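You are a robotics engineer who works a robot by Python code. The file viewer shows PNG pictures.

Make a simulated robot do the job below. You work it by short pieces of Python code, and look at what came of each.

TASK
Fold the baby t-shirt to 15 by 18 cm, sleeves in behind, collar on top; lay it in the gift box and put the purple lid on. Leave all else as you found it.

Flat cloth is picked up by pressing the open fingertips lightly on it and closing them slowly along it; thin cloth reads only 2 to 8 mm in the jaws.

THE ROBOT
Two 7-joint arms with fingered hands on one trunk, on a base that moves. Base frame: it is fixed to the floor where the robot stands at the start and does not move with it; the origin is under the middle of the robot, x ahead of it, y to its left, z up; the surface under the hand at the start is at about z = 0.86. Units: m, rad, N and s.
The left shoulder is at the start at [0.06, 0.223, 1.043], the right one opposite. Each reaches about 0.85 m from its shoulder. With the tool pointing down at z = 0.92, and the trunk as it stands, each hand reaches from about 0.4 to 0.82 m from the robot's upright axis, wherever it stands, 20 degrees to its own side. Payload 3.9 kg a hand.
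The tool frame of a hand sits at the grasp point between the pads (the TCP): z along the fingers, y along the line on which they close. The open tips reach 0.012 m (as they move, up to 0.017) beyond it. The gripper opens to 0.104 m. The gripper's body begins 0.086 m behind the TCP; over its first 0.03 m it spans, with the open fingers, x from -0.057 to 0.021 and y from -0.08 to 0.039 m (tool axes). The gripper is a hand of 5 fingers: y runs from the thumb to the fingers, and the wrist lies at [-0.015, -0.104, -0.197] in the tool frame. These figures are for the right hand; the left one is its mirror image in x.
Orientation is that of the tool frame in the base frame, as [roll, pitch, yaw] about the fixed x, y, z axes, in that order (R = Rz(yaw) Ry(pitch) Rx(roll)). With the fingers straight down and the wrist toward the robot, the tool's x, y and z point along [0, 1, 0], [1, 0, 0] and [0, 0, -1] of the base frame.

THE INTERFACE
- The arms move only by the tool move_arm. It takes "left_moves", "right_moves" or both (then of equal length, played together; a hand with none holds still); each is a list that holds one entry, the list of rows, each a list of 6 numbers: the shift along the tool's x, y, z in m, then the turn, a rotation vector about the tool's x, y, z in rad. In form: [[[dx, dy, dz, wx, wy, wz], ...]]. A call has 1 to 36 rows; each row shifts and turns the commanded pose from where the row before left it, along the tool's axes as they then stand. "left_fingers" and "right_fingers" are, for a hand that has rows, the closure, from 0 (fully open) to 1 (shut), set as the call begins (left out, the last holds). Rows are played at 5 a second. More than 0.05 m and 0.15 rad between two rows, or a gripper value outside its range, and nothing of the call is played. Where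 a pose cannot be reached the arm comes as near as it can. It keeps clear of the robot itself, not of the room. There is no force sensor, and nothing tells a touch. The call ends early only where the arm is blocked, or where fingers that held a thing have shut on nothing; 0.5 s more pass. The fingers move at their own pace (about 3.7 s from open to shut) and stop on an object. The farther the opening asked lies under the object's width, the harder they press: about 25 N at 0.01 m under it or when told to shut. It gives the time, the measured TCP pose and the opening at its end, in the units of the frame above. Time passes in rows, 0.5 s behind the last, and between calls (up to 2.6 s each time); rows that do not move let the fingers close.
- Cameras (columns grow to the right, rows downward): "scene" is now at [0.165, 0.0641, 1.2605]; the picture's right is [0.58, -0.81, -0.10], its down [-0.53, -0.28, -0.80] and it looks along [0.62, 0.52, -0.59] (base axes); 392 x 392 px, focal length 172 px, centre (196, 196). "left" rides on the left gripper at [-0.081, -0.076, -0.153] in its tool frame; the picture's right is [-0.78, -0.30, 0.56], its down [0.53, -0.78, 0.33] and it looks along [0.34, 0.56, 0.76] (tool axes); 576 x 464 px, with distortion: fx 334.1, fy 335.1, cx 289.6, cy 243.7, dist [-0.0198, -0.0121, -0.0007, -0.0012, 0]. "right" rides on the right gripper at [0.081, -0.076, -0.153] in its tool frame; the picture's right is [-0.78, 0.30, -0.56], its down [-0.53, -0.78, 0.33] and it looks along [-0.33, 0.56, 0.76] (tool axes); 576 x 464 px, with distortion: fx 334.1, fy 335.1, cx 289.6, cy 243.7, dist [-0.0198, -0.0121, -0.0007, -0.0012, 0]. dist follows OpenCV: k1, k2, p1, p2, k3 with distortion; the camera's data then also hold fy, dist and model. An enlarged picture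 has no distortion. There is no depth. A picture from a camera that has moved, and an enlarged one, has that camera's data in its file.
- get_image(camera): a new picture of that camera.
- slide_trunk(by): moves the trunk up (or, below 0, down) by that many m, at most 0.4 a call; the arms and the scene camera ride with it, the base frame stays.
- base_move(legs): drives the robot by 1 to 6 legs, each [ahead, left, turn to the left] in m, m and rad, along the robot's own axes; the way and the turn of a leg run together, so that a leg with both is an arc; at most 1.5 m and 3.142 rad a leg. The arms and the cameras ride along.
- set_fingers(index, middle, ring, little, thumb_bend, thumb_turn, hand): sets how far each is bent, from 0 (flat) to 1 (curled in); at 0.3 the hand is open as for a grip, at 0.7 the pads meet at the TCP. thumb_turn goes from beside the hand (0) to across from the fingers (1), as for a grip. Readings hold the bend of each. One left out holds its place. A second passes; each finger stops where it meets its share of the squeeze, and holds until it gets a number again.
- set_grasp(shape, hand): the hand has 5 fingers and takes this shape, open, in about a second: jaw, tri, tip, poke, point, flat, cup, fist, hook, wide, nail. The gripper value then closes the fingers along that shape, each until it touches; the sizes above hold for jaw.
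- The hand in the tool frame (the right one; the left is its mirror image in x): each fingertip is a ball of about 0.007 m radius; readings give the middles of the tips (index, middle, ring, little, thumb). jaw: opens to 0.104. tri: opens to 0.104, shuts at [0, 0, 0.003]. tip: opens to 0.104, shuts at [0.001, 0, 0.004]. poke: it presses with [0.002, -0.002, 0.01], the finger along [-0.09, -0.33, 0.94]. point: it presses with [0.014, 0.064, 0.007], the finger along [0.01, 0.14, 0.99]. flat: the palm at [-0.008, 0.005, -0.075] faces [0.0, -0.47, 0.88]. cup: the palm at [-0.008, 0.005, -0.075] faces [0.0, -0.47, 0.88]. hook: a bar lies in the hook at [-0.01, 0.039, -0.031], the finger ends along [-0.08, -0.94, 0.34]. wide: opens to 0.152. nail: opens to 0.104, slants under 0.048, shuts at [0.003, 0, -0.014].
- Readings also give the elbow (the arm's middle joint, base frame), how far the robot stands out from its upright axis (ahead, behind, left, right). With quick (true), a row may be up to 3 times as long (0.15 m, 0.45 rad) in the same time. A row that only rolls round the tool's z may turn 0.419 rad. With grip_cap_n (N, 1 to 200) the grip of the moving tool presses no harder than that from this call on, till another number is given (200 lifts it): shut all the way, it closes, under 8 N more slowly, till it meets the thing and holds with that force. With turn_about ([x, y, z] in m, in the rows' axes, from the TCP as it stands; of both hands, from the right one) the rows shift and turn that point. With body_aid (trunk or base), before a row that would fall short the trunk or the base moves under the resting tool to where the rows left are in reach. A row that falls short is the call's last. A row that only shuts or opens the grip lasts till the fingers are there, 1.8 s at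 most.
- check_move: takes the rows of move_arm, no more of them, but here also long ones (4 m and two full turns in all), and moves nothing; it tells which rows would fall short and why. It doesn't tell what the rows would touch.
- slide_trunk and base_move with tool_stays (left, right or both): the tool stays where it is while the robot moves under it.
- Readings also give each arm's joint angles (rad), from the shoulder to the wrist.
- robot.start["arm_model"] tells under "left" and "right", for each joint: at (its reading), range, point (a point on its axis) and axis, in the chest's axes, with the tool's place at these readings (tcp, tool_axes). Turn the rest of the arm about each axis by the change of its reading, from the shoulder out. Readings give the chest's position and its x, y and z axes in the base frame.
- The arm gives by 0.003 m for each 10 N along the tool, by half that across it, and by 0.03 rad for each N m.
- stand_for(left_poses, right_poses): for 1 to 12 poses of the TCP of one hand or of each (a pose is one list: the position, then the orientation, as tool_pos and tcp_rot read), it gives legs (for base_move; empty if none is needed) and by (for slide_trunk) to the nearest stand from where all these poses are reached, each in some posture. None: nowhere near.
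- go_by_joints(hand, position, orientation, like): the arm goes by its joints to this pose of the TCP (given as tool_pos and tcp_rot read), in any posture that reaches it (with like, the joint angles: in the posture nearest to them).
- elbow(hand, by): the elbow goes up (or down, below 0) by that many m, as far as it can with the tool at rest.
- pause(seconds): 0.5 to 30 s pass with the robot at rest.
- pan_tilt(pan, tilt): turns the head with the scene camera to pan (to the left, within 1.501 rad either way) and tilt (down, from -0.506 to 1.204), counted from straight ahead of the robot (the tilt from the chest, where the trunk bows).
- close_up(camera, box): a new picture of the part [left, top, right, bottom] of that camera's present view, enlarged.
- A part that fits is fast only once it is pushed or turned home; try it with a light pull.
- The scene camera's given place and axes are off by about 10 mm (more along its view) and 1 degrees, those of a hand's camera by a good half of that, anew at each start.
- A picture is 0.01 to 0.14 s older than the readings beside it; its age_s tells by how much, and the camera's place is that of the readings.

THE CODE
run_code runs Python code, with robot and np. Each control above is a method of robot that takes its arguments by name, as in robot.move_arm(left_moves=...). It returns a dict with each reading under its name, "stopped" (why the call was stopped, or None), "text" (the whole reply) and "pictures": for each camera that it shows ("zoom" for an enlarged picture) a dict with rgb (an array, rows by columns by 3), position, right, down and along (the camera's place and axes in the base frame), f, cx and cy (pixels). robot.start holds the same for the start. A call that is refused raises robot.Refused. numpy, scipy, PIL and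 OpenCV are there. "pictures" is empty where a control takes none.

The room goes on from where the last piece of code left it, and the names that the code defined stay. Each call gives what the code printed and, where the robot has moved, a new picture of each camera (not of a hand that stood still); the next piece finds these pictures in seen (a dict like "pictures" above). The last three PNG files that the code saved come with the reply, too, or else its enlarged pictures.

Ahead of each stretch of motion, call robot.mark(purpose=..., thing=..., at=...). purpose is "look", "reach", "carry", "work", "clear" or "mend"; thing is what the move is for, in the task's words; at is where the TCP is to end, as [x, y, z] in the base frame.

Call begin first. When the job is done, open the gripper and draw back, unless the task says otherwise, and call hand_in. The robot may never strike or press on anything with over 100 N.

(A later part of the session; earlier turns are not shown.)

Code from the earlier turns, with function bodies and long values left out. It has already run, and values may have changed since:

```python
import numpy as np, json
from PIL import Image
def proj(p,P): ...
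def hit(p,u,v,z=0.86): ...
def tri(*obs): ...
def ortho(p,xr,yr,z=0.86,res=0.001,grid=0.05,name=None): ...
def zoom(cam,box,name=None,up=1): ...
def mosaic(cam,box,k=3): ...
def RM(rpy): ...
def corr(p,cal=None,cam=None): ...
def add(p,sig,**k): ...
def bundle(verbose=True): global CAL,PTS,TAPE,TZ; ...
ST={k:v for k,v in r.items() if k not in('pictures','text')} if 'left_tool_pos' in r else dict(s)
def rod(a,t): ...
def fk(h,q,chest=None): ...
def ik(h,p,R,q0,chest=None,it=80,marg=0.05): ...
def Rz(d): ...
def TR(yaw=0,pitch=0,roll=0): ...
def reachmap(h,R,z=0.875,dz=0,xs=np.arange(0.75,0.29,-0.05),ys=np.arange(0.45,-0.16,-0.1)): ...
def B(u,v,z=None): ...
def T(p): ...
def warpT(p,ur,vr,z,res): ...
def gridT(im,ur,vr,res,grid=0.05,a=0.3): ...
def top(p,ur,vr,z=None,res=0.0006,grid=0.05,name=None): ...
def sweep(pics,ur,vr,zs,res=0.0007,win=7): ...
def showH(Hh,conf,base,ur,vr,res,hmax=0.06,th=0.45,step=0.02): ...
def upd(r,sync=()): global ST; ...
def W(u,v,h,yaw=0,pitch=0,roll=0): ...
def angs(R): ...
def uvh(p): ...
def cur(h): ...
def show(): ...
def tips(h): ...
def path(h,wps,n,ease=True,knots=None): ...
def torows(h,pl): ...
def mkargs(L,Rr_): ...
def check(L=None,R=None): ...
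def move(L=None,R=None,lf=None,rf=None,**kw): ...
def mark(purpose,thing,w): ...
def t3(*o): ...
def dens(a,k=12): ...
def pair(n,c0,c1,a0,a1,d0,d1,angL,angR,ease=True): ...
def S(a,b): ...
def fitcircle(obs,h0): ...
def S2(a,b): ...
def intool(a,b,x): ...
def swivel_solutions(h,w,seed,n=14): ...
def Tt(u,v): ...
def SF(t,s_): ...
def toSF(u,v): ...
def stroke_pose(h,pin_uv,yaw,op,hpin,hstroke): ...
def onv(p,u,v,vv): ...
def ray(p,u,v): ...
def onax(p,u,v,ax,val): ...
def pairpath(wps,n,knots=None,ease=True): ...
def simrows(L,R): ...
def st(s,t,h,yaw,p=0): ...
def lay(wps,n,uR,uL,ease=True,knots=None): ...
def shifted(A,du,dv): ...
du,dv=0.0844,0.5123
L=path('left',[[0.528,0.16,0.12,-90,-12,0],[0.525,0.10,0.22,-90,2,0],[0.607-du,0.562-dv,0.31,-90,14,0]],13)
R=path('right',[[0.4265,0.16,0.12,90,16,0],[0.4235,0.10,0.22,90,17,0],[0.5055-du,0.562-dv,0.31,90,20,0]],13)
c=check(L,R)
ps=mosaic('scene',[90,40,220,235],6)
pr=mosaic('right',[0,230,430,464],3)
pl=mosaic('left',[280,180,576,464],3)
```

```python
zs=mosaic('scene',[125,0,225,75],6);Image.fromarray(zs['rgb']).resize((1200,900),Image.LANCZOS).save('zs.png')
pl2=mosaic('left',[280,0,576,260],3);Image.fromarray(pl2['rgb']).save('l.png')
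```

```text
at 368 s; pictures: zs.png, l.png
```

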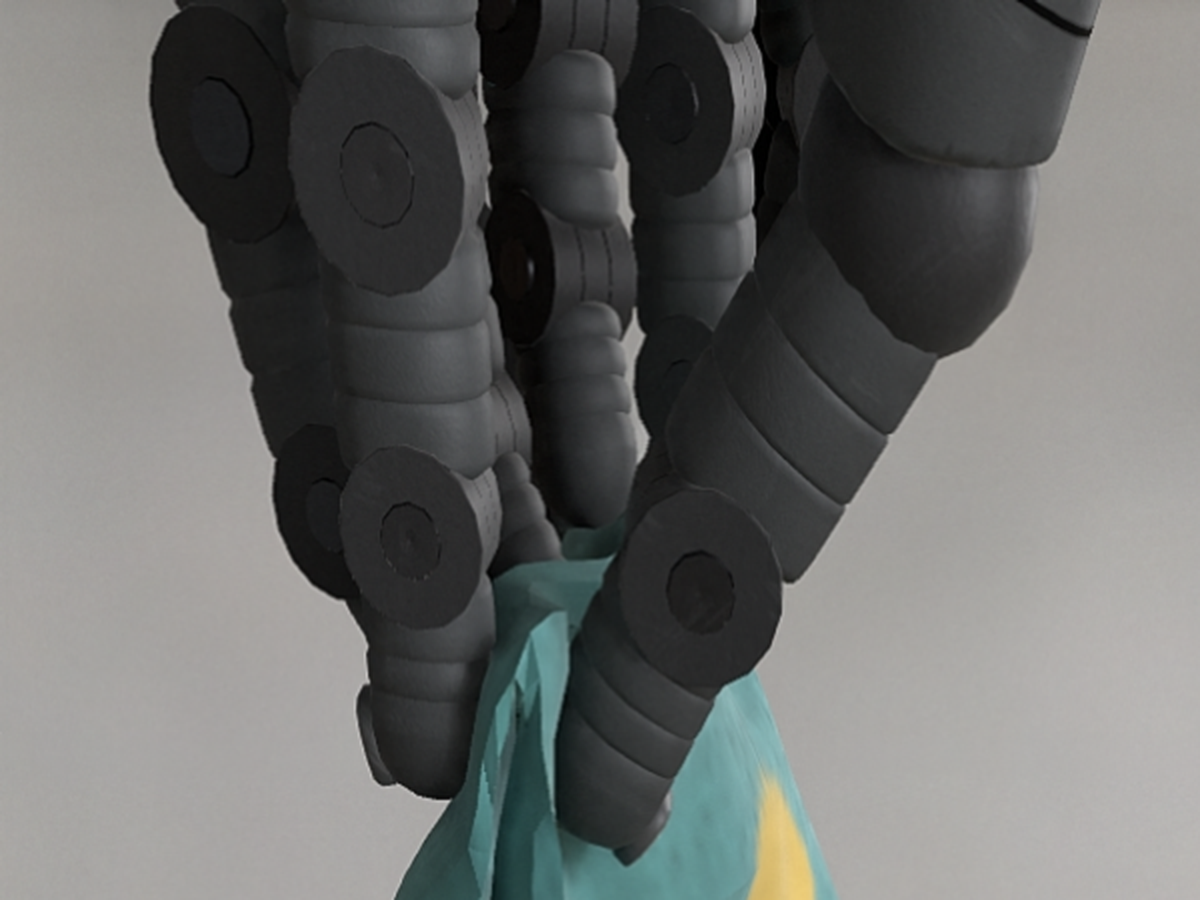

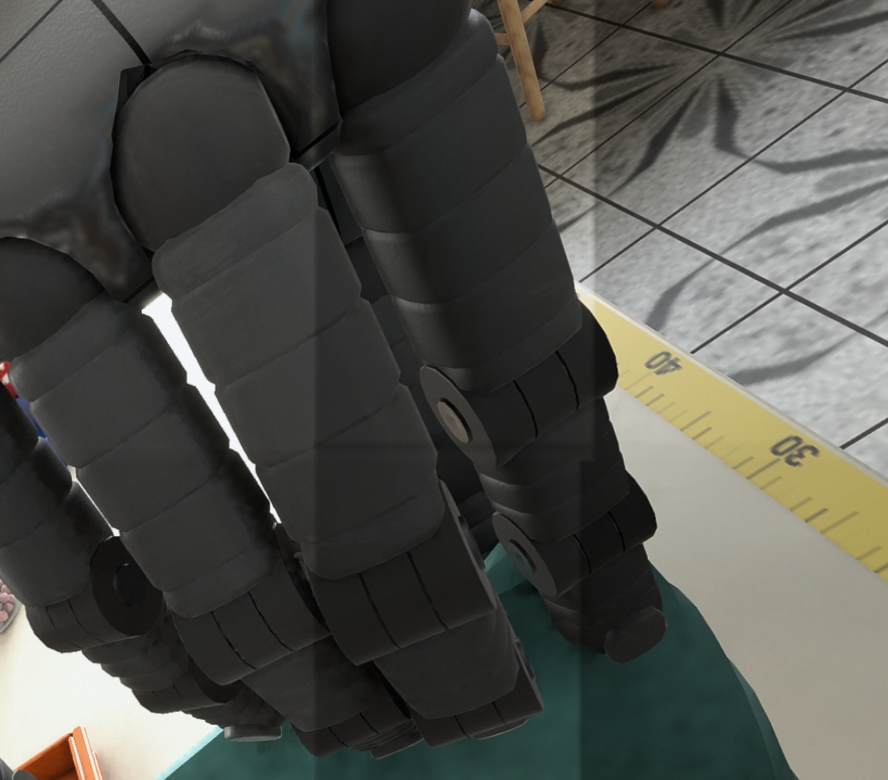

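```python
import inspect
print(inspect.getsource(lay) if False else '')
for h in ('left','right'):
    print(h, cur(h))
ps={}
for c in ('scene','left','right'):
    r=robot.get_image(camera=c)
    ps[c]=r['pictures'][c]; ps[c]['cam']=c
from PIL import Image
Image.fromarray(ps['scene']['rgb']).resize((1176,1176),Image.LANCZOS).save('s.png')
Image.fromarray(ps['left']['rgb']).resize((1152,928),Image.LANCZOS).save('l.png')
Image.fromarray(ps['right']['rgb']).resize((1152,928),Image.LANCZOS).save('r.png')
```

```text
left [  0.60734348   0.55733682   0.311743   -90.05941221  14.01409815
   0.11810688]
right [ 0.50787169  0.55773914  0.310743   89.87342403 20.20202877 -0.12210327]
at 368 s; pictures: s.png, l.png, r.png
```

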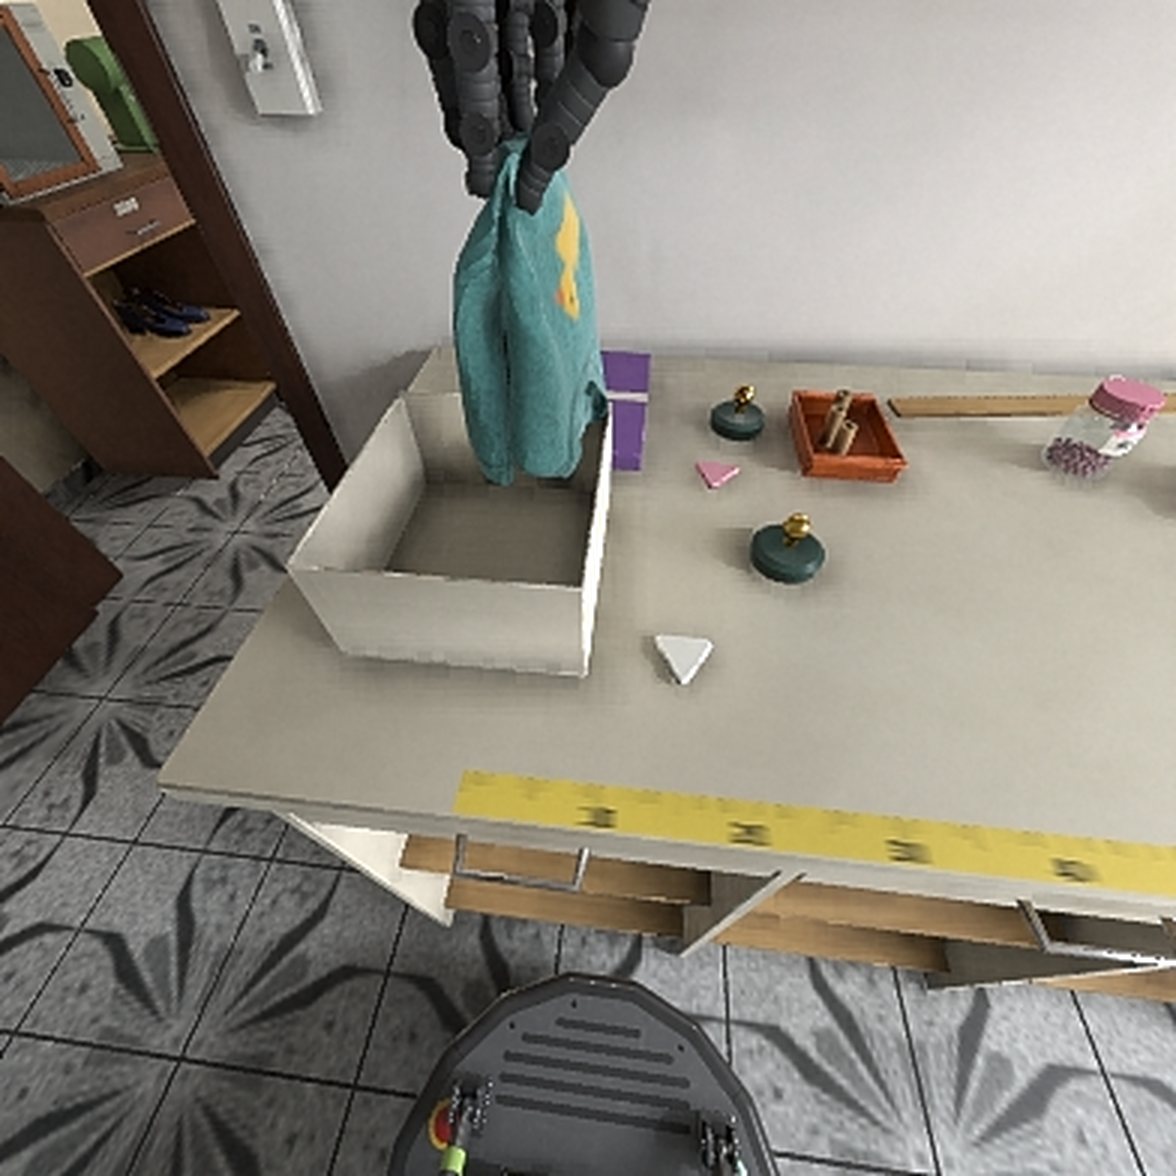

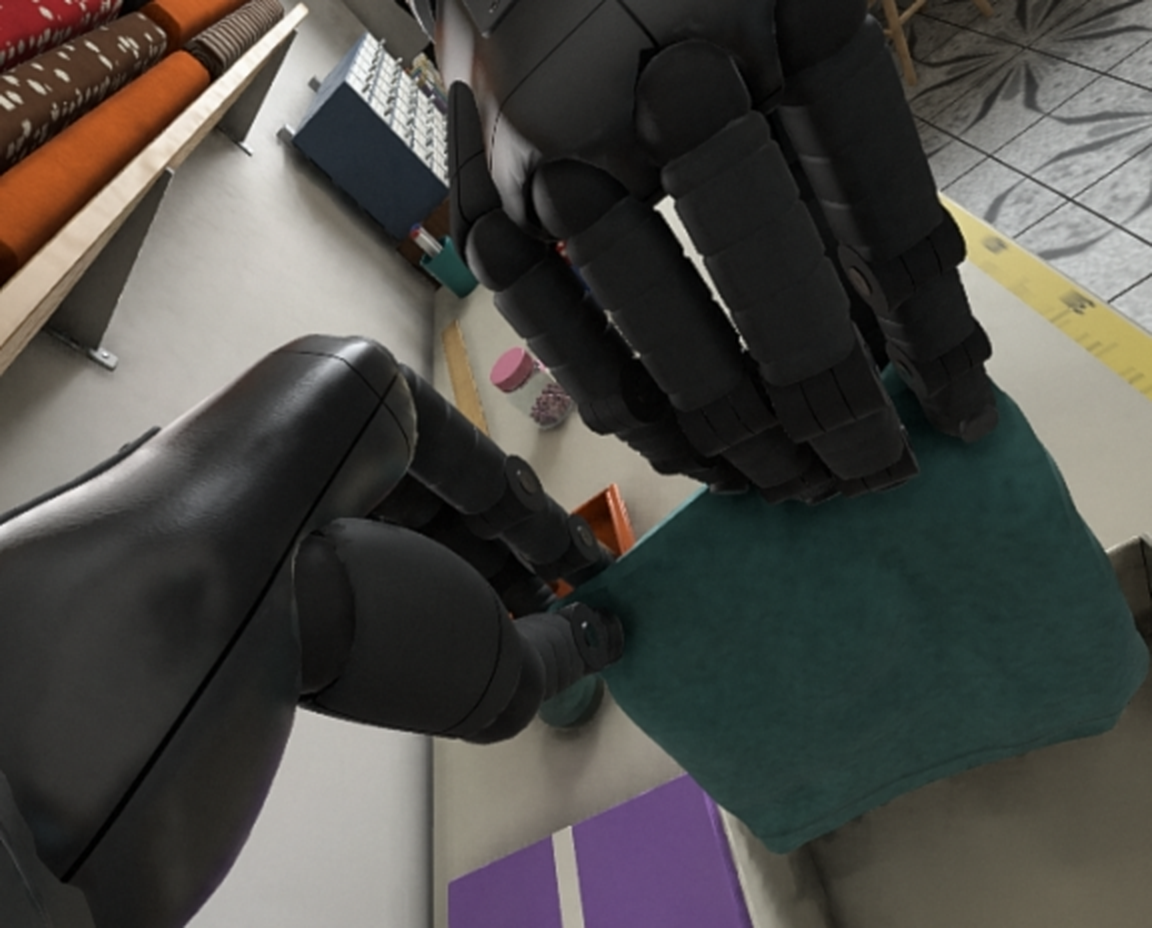

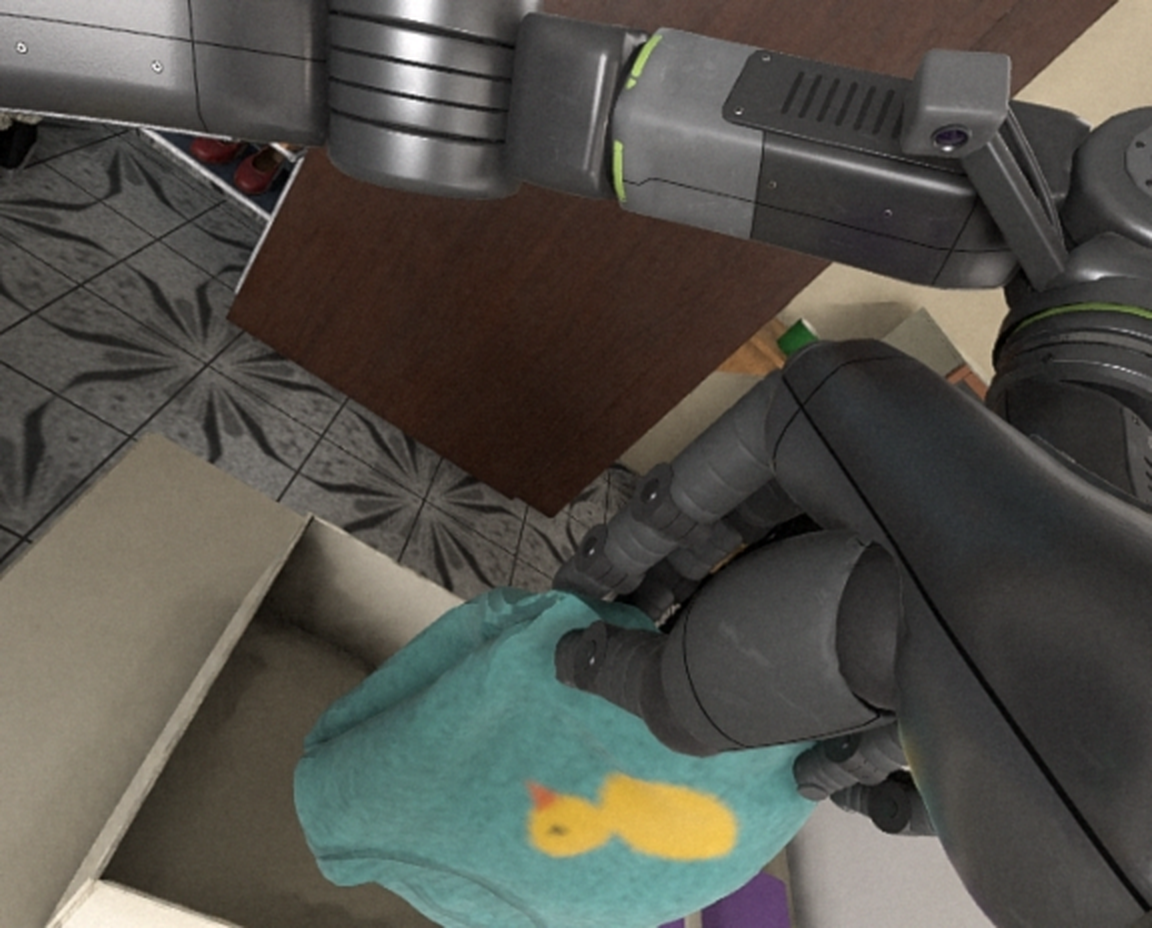

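```python
L,R=lay([(0.578,0.29,12,18),(0.578,0.25,6,14),(0.553,0.19,-4,9),(0.557,0.168,-8,9)],16,uR=0.5055,uL=0.607)
c=check(L,R)
print(c['text'][:300])
if 'every row is in reach' in c['text']:
    mark('carry','baby t-shirt',[0.556,0.557,0.168])
    r=move(L,R)
    show()
```

```text
every row is in reach
left fingertips at the last pose, as now bent (base frame): [[0.474, 0.664, 1.025], [0.493, 0.67, 1.026], [0.506, 0.676, 1.03], [0.522, 0.675, 1.042], [0.476, 0.68, 1.029]]
right fingertips at the last pose, as now bent (base frame): [[0.372, 0.654, 1.026], [0.392, 0.659, 1.026], [0.406, 0.657, 1.029], [0.421, 0.659, 1.042], [0.385, 0.638, 1.024]]
every row is in reach
left fingertips at the last pose, as now bent (base frame): [[0.474, 0.664, 1.025], [0.493, 0.67, 1.026], [0.506, 0.676, 1.03], [0.522, 0.675, 1.042], [0.476, 0.68, 1.029]]
right fingertips at the last pose, as now bent (base frame): [[0.372, 0.654, 1.026], [0.392, 0.659, 1.026
left uvh [0.607  0.5564 0.1673] ang [-90.2  -8.1  -0.2] err [ 0.  -0.6 -0.7] w 0.0 jaw q [2.128, 0.374, -1.609, 1.035, 2.21, -1.503, -0.841] elbow [0.383 0.802 0.296]
right uvh [0.5062 0.5567 0.1677] ang [90.1  9.1 -0.2] err [ 0.7 -0.3 -0.3] w 0.0 jaw q [1.965, 0.351, -1.347, 1.506, 2.051, -1.122, -0.393] elbow [0.396 0.161 0.254]
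stopped None clock 371.5 chest [0.055 0.479 0.188]
left uvh [0.607  0.5564 0.1673] ang [-90.2  -8.1  -0.2] err [ 0.  -0.6 -0.7] w 0.0 jaw q [2.128, 0.374, -1.609, 1.035, 2.21, -1.503, -0.841] elbow [0.383 0.802 0.296]
right uvh [0.5062 0.5567 0.1677] ang [90.1  9.1 -0.2] err [ 0.7 -0.3 -0.3] w 0.0 jaw q [1.965, 0.351, -1.347, 1.506, 2.051, -1.122, -0.393] elbow [0.396 0.161 0.254]
stopped None clock 371.5 chest [0.055 0.479 0.188]
at 372 s; pictures: scene, right, left
```

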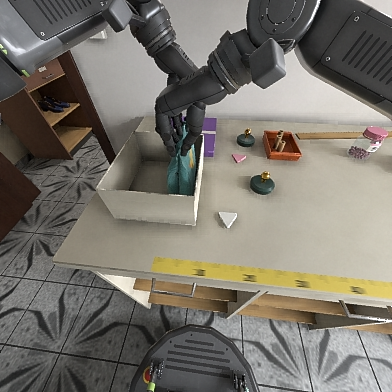

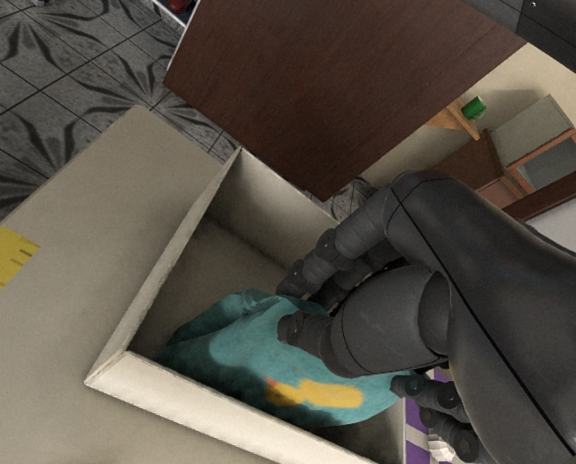

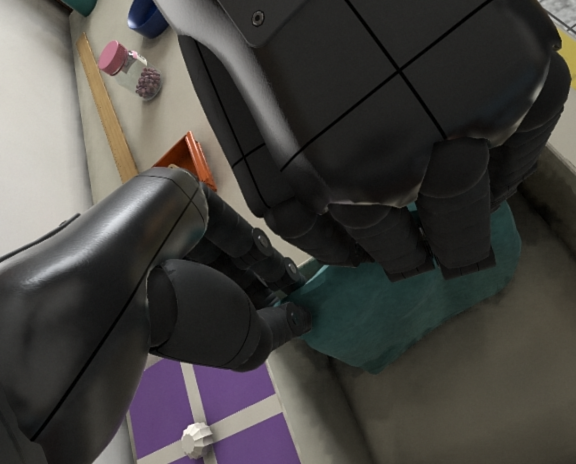

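```python
z1=zoom('scene',[130,110,230,210],'s.png',1); z1['cam']='scene'
z2=zoom('right',[80,220,420,464],'r.png',1); z2['cam']='right'
z3=zoom('left',[260,170,576,464],'l.png',1); z3['cam']='left'
print(z1['rgb'].shape,z2['rgb'].shape,z3['rgb'].shape)
# keep the lid picture
zl=zoom('left',[110,330,320,464],'lidtmp.png',1); zl['cam']='left'
from PIL import Image
for z,n in ((z1,'s.png'),(z2,'r.png'),(z3,'l.png')):
    im=Image.fromarray(z['rgb']); im=im.resize((im.width*2,im.height*2),Image.LANCZOS); im.save(n)
```

```text
(392, 392, 3) (461, 576, 3) (461, 576, 3)
at 372 s; pictures: s.png, r.png, l.png
```

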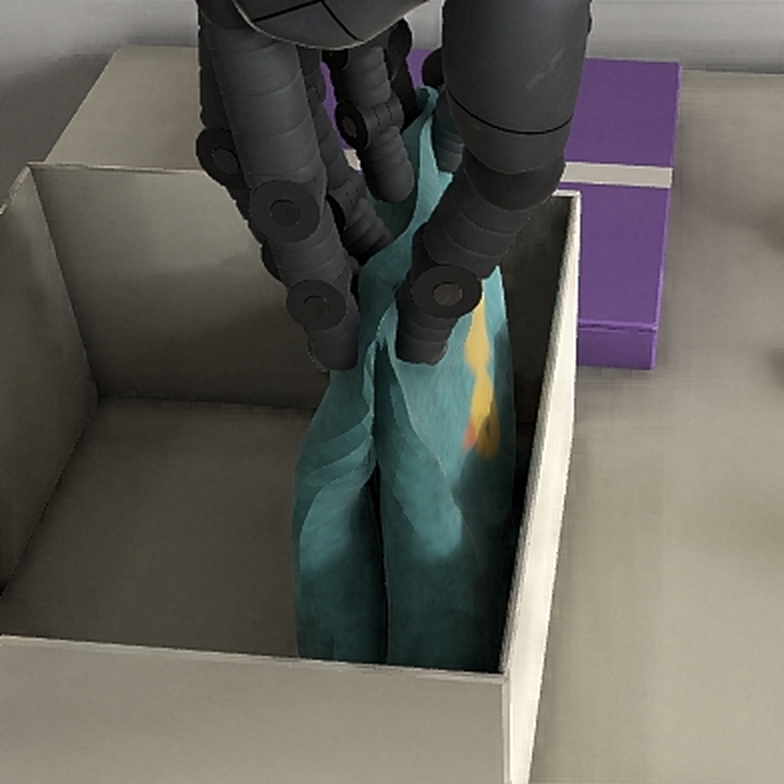

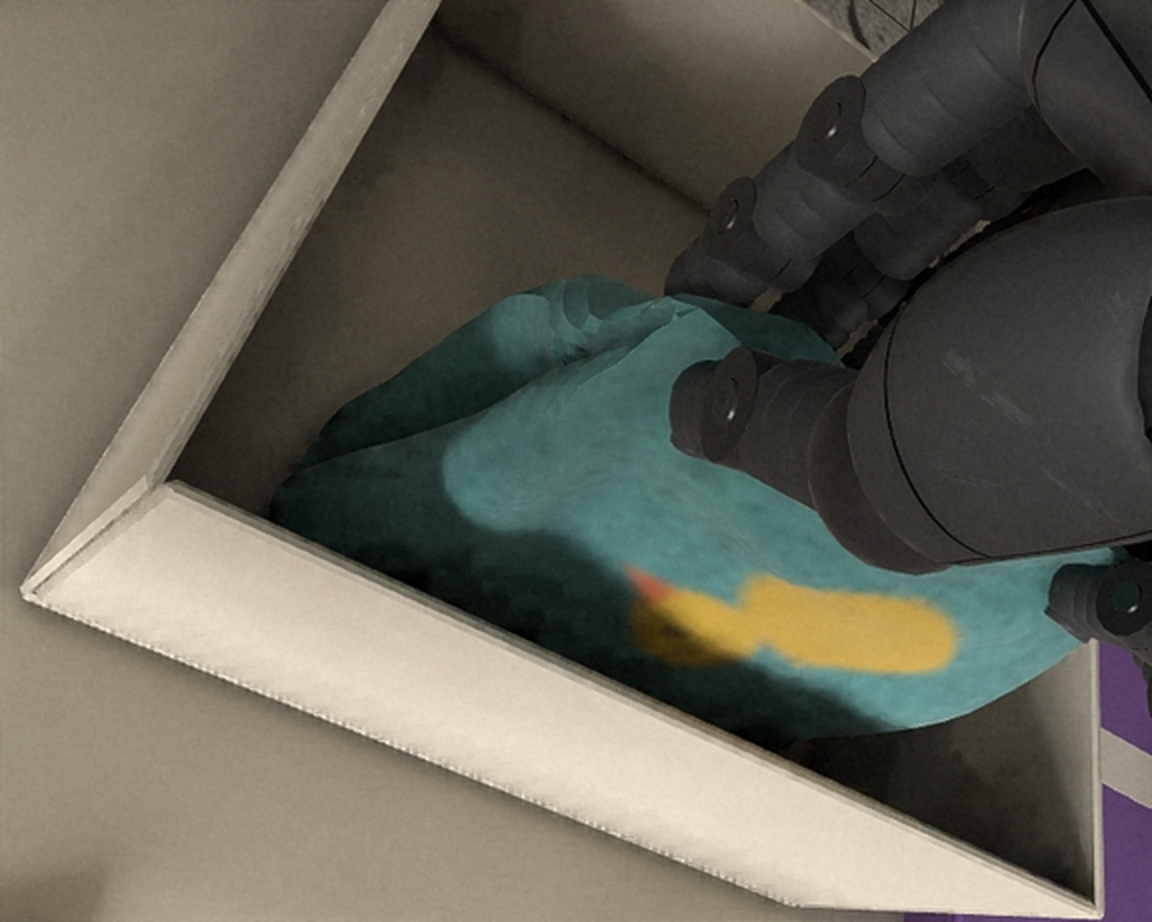

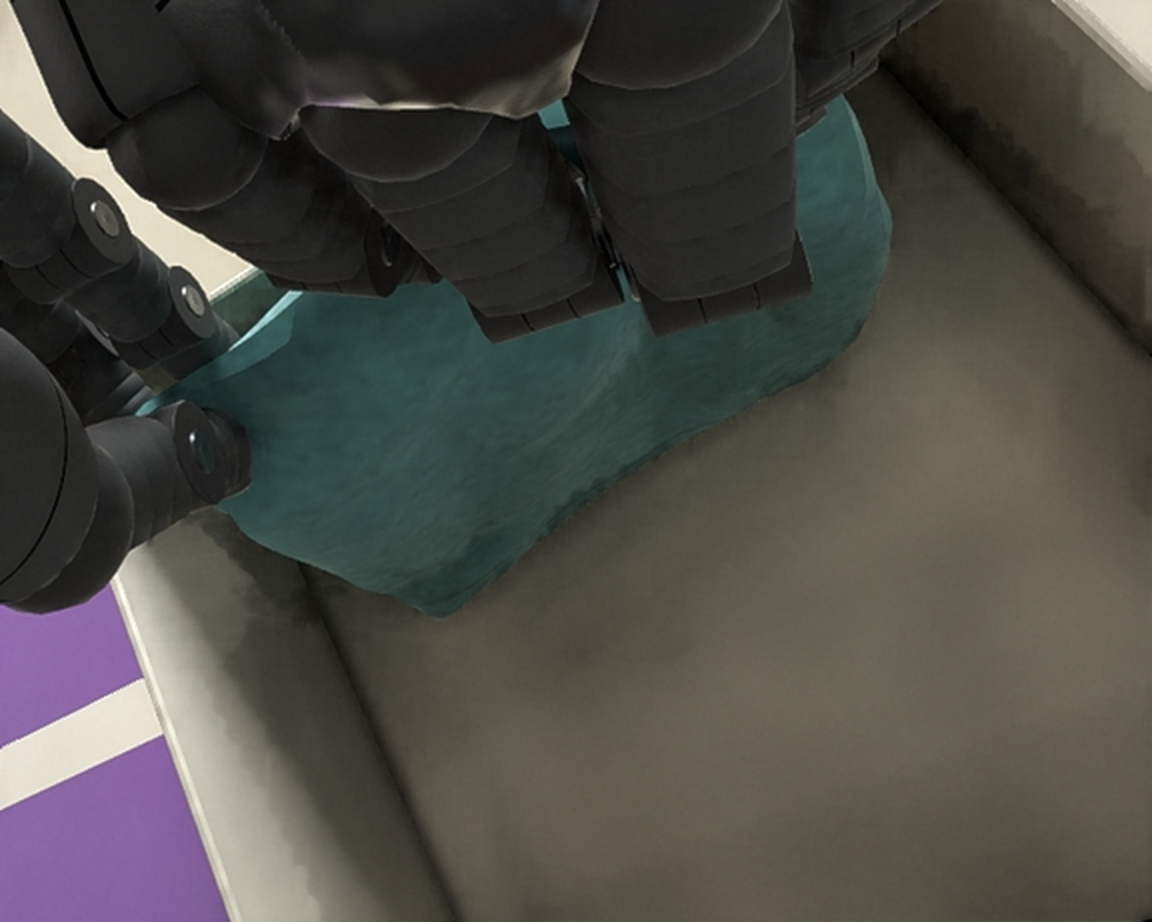

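```python
for (x,y) in [(440,614),(560,520),(700,432),(850,348)]:
    print([np.round(onax(z3,x/2,y/2,2,h),4) for h in (0.003,0.01)])
print('floor far edge',[np.round(onax(z3,x/2,y/2,2,0.002),4) for x,y in [(305,570),(450,915)]])
print('floor near edge',[np.round(onax(z3,x/2,y/2,2,0.002),4) for x,y in [(885,65),(1150,355)]])
print('scene rim', [np.round(onax(z1,x/2,y/2,2,0.107),4) for x,y in [(578,193),(503,677),(30,165)]])
```

```text
[array([0.6346, 0.6025, 0.003 ]), array([0.6323, 0.6027, 0.01  ])]
[array([0.588 , 0.5936, 0.003 ]), array([0.5867, 0.594 , 0.01  ])]
[array([0.541 , 0.5891, 0.003 ]), array([0.5408, 0.5896, 0.01  ])]
[array([0.4968, 0.5871, 0.003 ]), array([0.4975, 0.5876, 0.01  ])]
floor far edge [array([0.6704, 0.5726, 0.002 ]), array([0.6731, 0.6752, 0.002 ])]
floor near edge [array([0.4449, 0.5251, 0.002 ]), array([0.4454, 0.6185, 0.002 ])]
scene rim [array([0.6726, 0.5159, 0.107 ]), array([0.4456, 0.5164, 0.107 ]), array([0.6714, 0.7177, 0.107 ])]
at 372 s; pictures: none, as the robot has not moved
```

```python
for wp in ([(0.551,0.182,0,2),(0.542,0.182,10,-8)],[(0.551,0.182,0,4),(0.538,0.182,8,-2)],[(0.551,0.182,0,2),(0.542,0.182,14,-14)]):
    L,R=lay(wp,6,uR=0.5055,uL=0.607)
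    c=check(L,R)
    print('---')
```

```text
every row is in reach
left fingertips at the last pose, as now bent (base frame): [[0.478, 0.648, 1.04], [0.497, 0.654, 1.041], [0.509, 0.661, 1.044], [0.524, 0.664, 1.056], [0.48, 0.665, 1.04]]
right fingertips at the last pose, as now bent (base frame): [[0.376, 0.638, 1.038], [0.395, 0.643, 1.038], [0.409, 0.643, 1.043], [0.424, 0.647, 1.055], [0.388, 0.622, 1.042]]
---
every row is in reach
left fingertips at the last pose, as now bent (base frame): [[0.478, 0.644, 1.04], [0.497, 0.65, 1.041], [0.51, 0.657, 1.044], [0.525, 0.66, 1.056], [0.481, 0.661, 1.04]]
right fingertips at the last pose, as now bent (base frame): [[0.376, 0.634, 1.039], [0.396, 0.639, 1.039], [0.41, 0.639, 1.043], [0.425, 0.642, 1.056], [0.389, 0.619, 1.04]]
---
every row is in reach
left fingertips at the last pose, as now bent (base frame): [[0.478, 0.647, 1.041], [0.497, 0.654, 1.041], [0.509, 0.661, 1.044], [0.524, 0.665, 1.056], [0.48, 0.664, 1.039]]
right fingertips at the last pose, as now bent (base frame): [[0.376, 0.637, 1.038], [0.395, 0.642, 1.038], [0.409, 0.642, 1.042], [0.423, 0.649, 1.055], [0.388, 0.622, 1.043]]
---
at 372 s; pictures: scene
```

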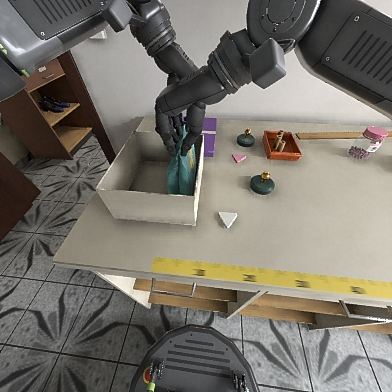

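```python
L,R=lay([(0.553,0.180,-1,3),(0.543,0.181,9,-7),(0.540,0.168,10,-8)],8,uR=0.5055,uL=0.607)
c=check(L,R)
if 'every row is in reach' in c['text']:
    mark('carry','baby t-shirt',[0.556,0.540,0.168])
    r=move(L,R)
z1=zoom('scene',[130,110,230,210],'s.png',2); z1['cam']='scene'
z3=zoom('left',[260,170,576,464],'l.png',2); z3['cam']='left'
z2=zoom('right',[60,200,420,464],'r.png',2); z2['cam']='right'
```

```text
every row is in reach
left fingertips at the last pose, as now bent (base frame): [[0.478, 0.646, 1.026], [0.497, 0.652, 1.027], [0.51, 0.659, 1.03], [0.524, 0.662, 1.042], [0.481, 0.663, 1.026]]
right fingertips at the last pose, as now bent (base frame): [[0.376, 0.636, 1.024], [0.395, 0.641, 1.024], [0.41, 0.641, 1.029], [0.424, 0.645, 1.042], [0.389, 0.62, 1.028]]
left uvh [0.6069 0.5396 0.1678] ang [-90.1   9.8   0. ] err [-0.1 -0.4 -0.2] w 0.0 jaw q [2.014, 0.497, -1.496, 1.136, 2.334, -1.323, -0.894] elbow [0.379 0.84  0.261]
right uvh [0.5052 0.5398 0.1681] ang [90.1 -7.9 -0. ] err [-0.3 -0.2  0.1] w 0.0 jaw q [2.1, 0.232, -1.442, 1.37, 2.054, -1.36, -0.368] elbow [0.394 0.199 0.295]
stopped None clock 374.6 chest [0.055 0.48  0.187]
at 375 s; pictures: scene, right, left, s.png, l.png, r.png
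```

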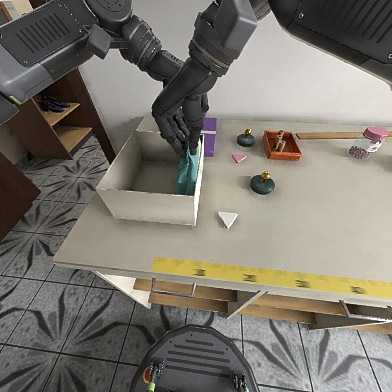

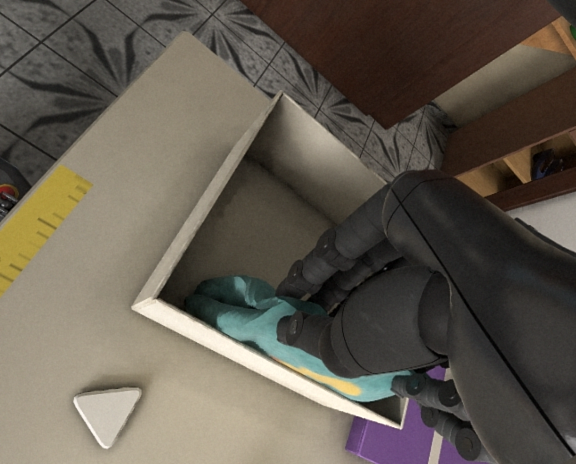

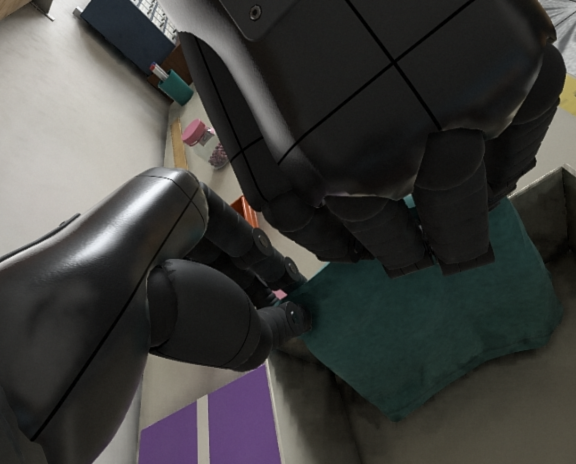

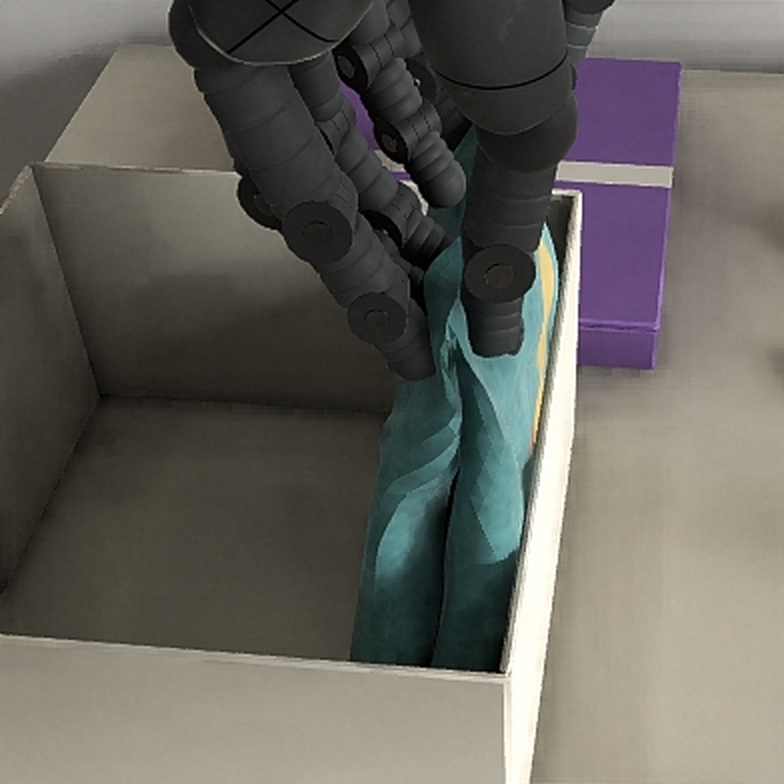

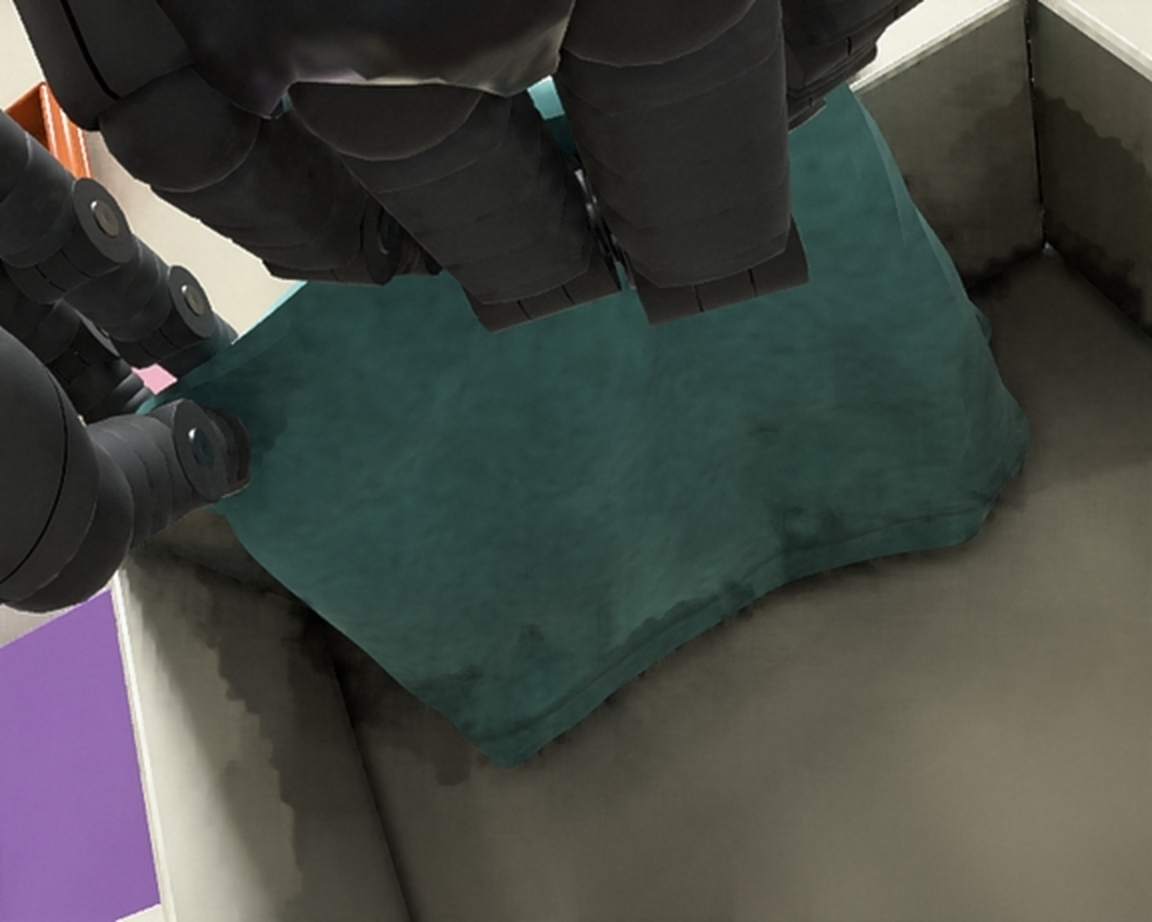

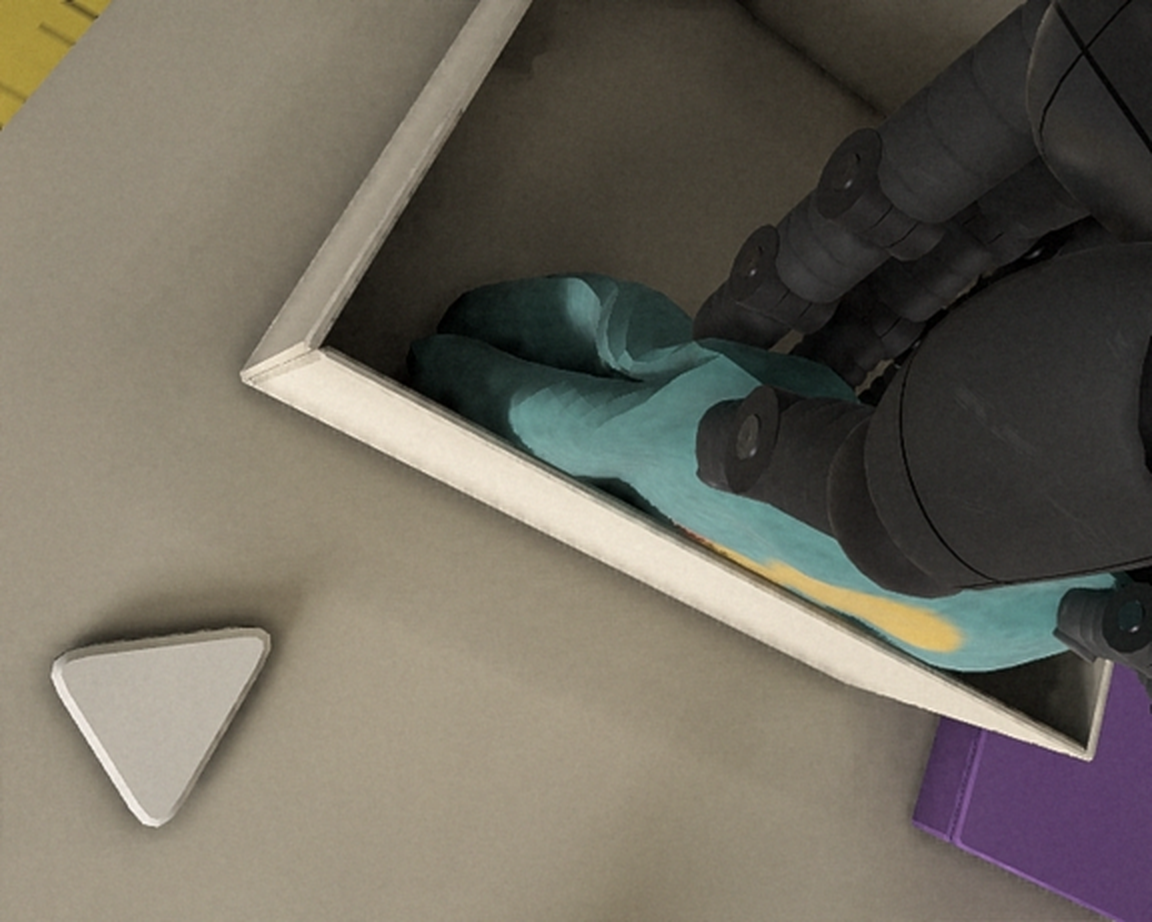

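```python
for (x,y) in [(510,768),(650,665),(790,580),(970,540),(1025,450)]:
    print([np.round(onax(z3,x/2,y/2,2,h),4) for h in (0.003,0.01)])
print('corner',np.round(onax(z3,1047/2,248/2,2,0.002),4))
```

```text
[array([0.6298, 0.5795, 0.003 ]), array([0.6274, 0.5809, 0.01  ])]
[array([0.5834, 0.5699, 0.003 ]), array([0.5821, 0.5716, 0.01  ])]
[array([0.5423, 0.5647, 0.003 ]), array([0.542 , 0.5665, 0.01  ])]
[array([0.5035, 0.5722, 0.003 ]), array([0.504 , 0.5738, 0.01  ])]
[array([0.4817, 0.5593, 0.003 ]), array([0.4828, 0.5613, 0.01  ])]
corner [0.4464 0.5185 0.002 ]
at 375 s; pictures: none, as the robot has not moved
```

```python
L,R=lay([(0.560,0.161,10,-8),(0.585,0.143,6,-4),(0.612,0.117,0,2),(0.638,0.086,-11,11)],13,uR=0.5055,uL=0.607)
c=check(L,R)
if 'every row is in reach' in c['text']:
    mark('carry','baby t-shirt',[0.556,0.638,0.086])
    r=move(L,R)
z1=zoom('scene',[95,120,215,240],'s.png',2); z1['cam']='scene'
z3=zoom('left',[200,150,576,464],'l.png',2); z3['cam']='left'
z2=zoom('right',[0,100,450,464],'r.png',2); z2['cam']='right'
```

```text
every row is in reach
left fingertips at the last pose, as now bent (base frame): [[0.457, 0.743, 0.942], [0.477, 0.749, 0.944], [0.49, 0.755, 0.948], [0.505, 0.754, 0.96], [0.459, 0.759, 0.947]]
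right fingertips at the last pose, as now bent (base frame): [[0.356, 0.732, 0.945], [0.375, 0.737, 0.945], [0.39, 0.737, 0.947], [0.405, 0.737, 0.96], [0.367, 0.718, 0.942]]
left uvh [0.6075 0.6374 0.0857] ang [-90.2 -10.7  -0.1] err [ 0.5 -0.6 -0.3] w 0.0 jaw q [2.028, 0.581, -1.669, 1.213, 2.136, -1.429, -0.937] elbow [0.367 0.864 0.257]
right uvh [0.5052 0.6383 0.0857] ang [90.2 10.9  0.1] err [-0.3  0.3 -0.3] w 0.0 jaw q [1.85, 0.18, -1.452, 1.457, 1.922, -0.918, -0.358] elbow [0.415 0.216 0.216]
stopped None clock 377.7 chest [0.056 0.48  0.187]
at 378 s; pictures: scene, right, left, s.png, l.png, r.png
```

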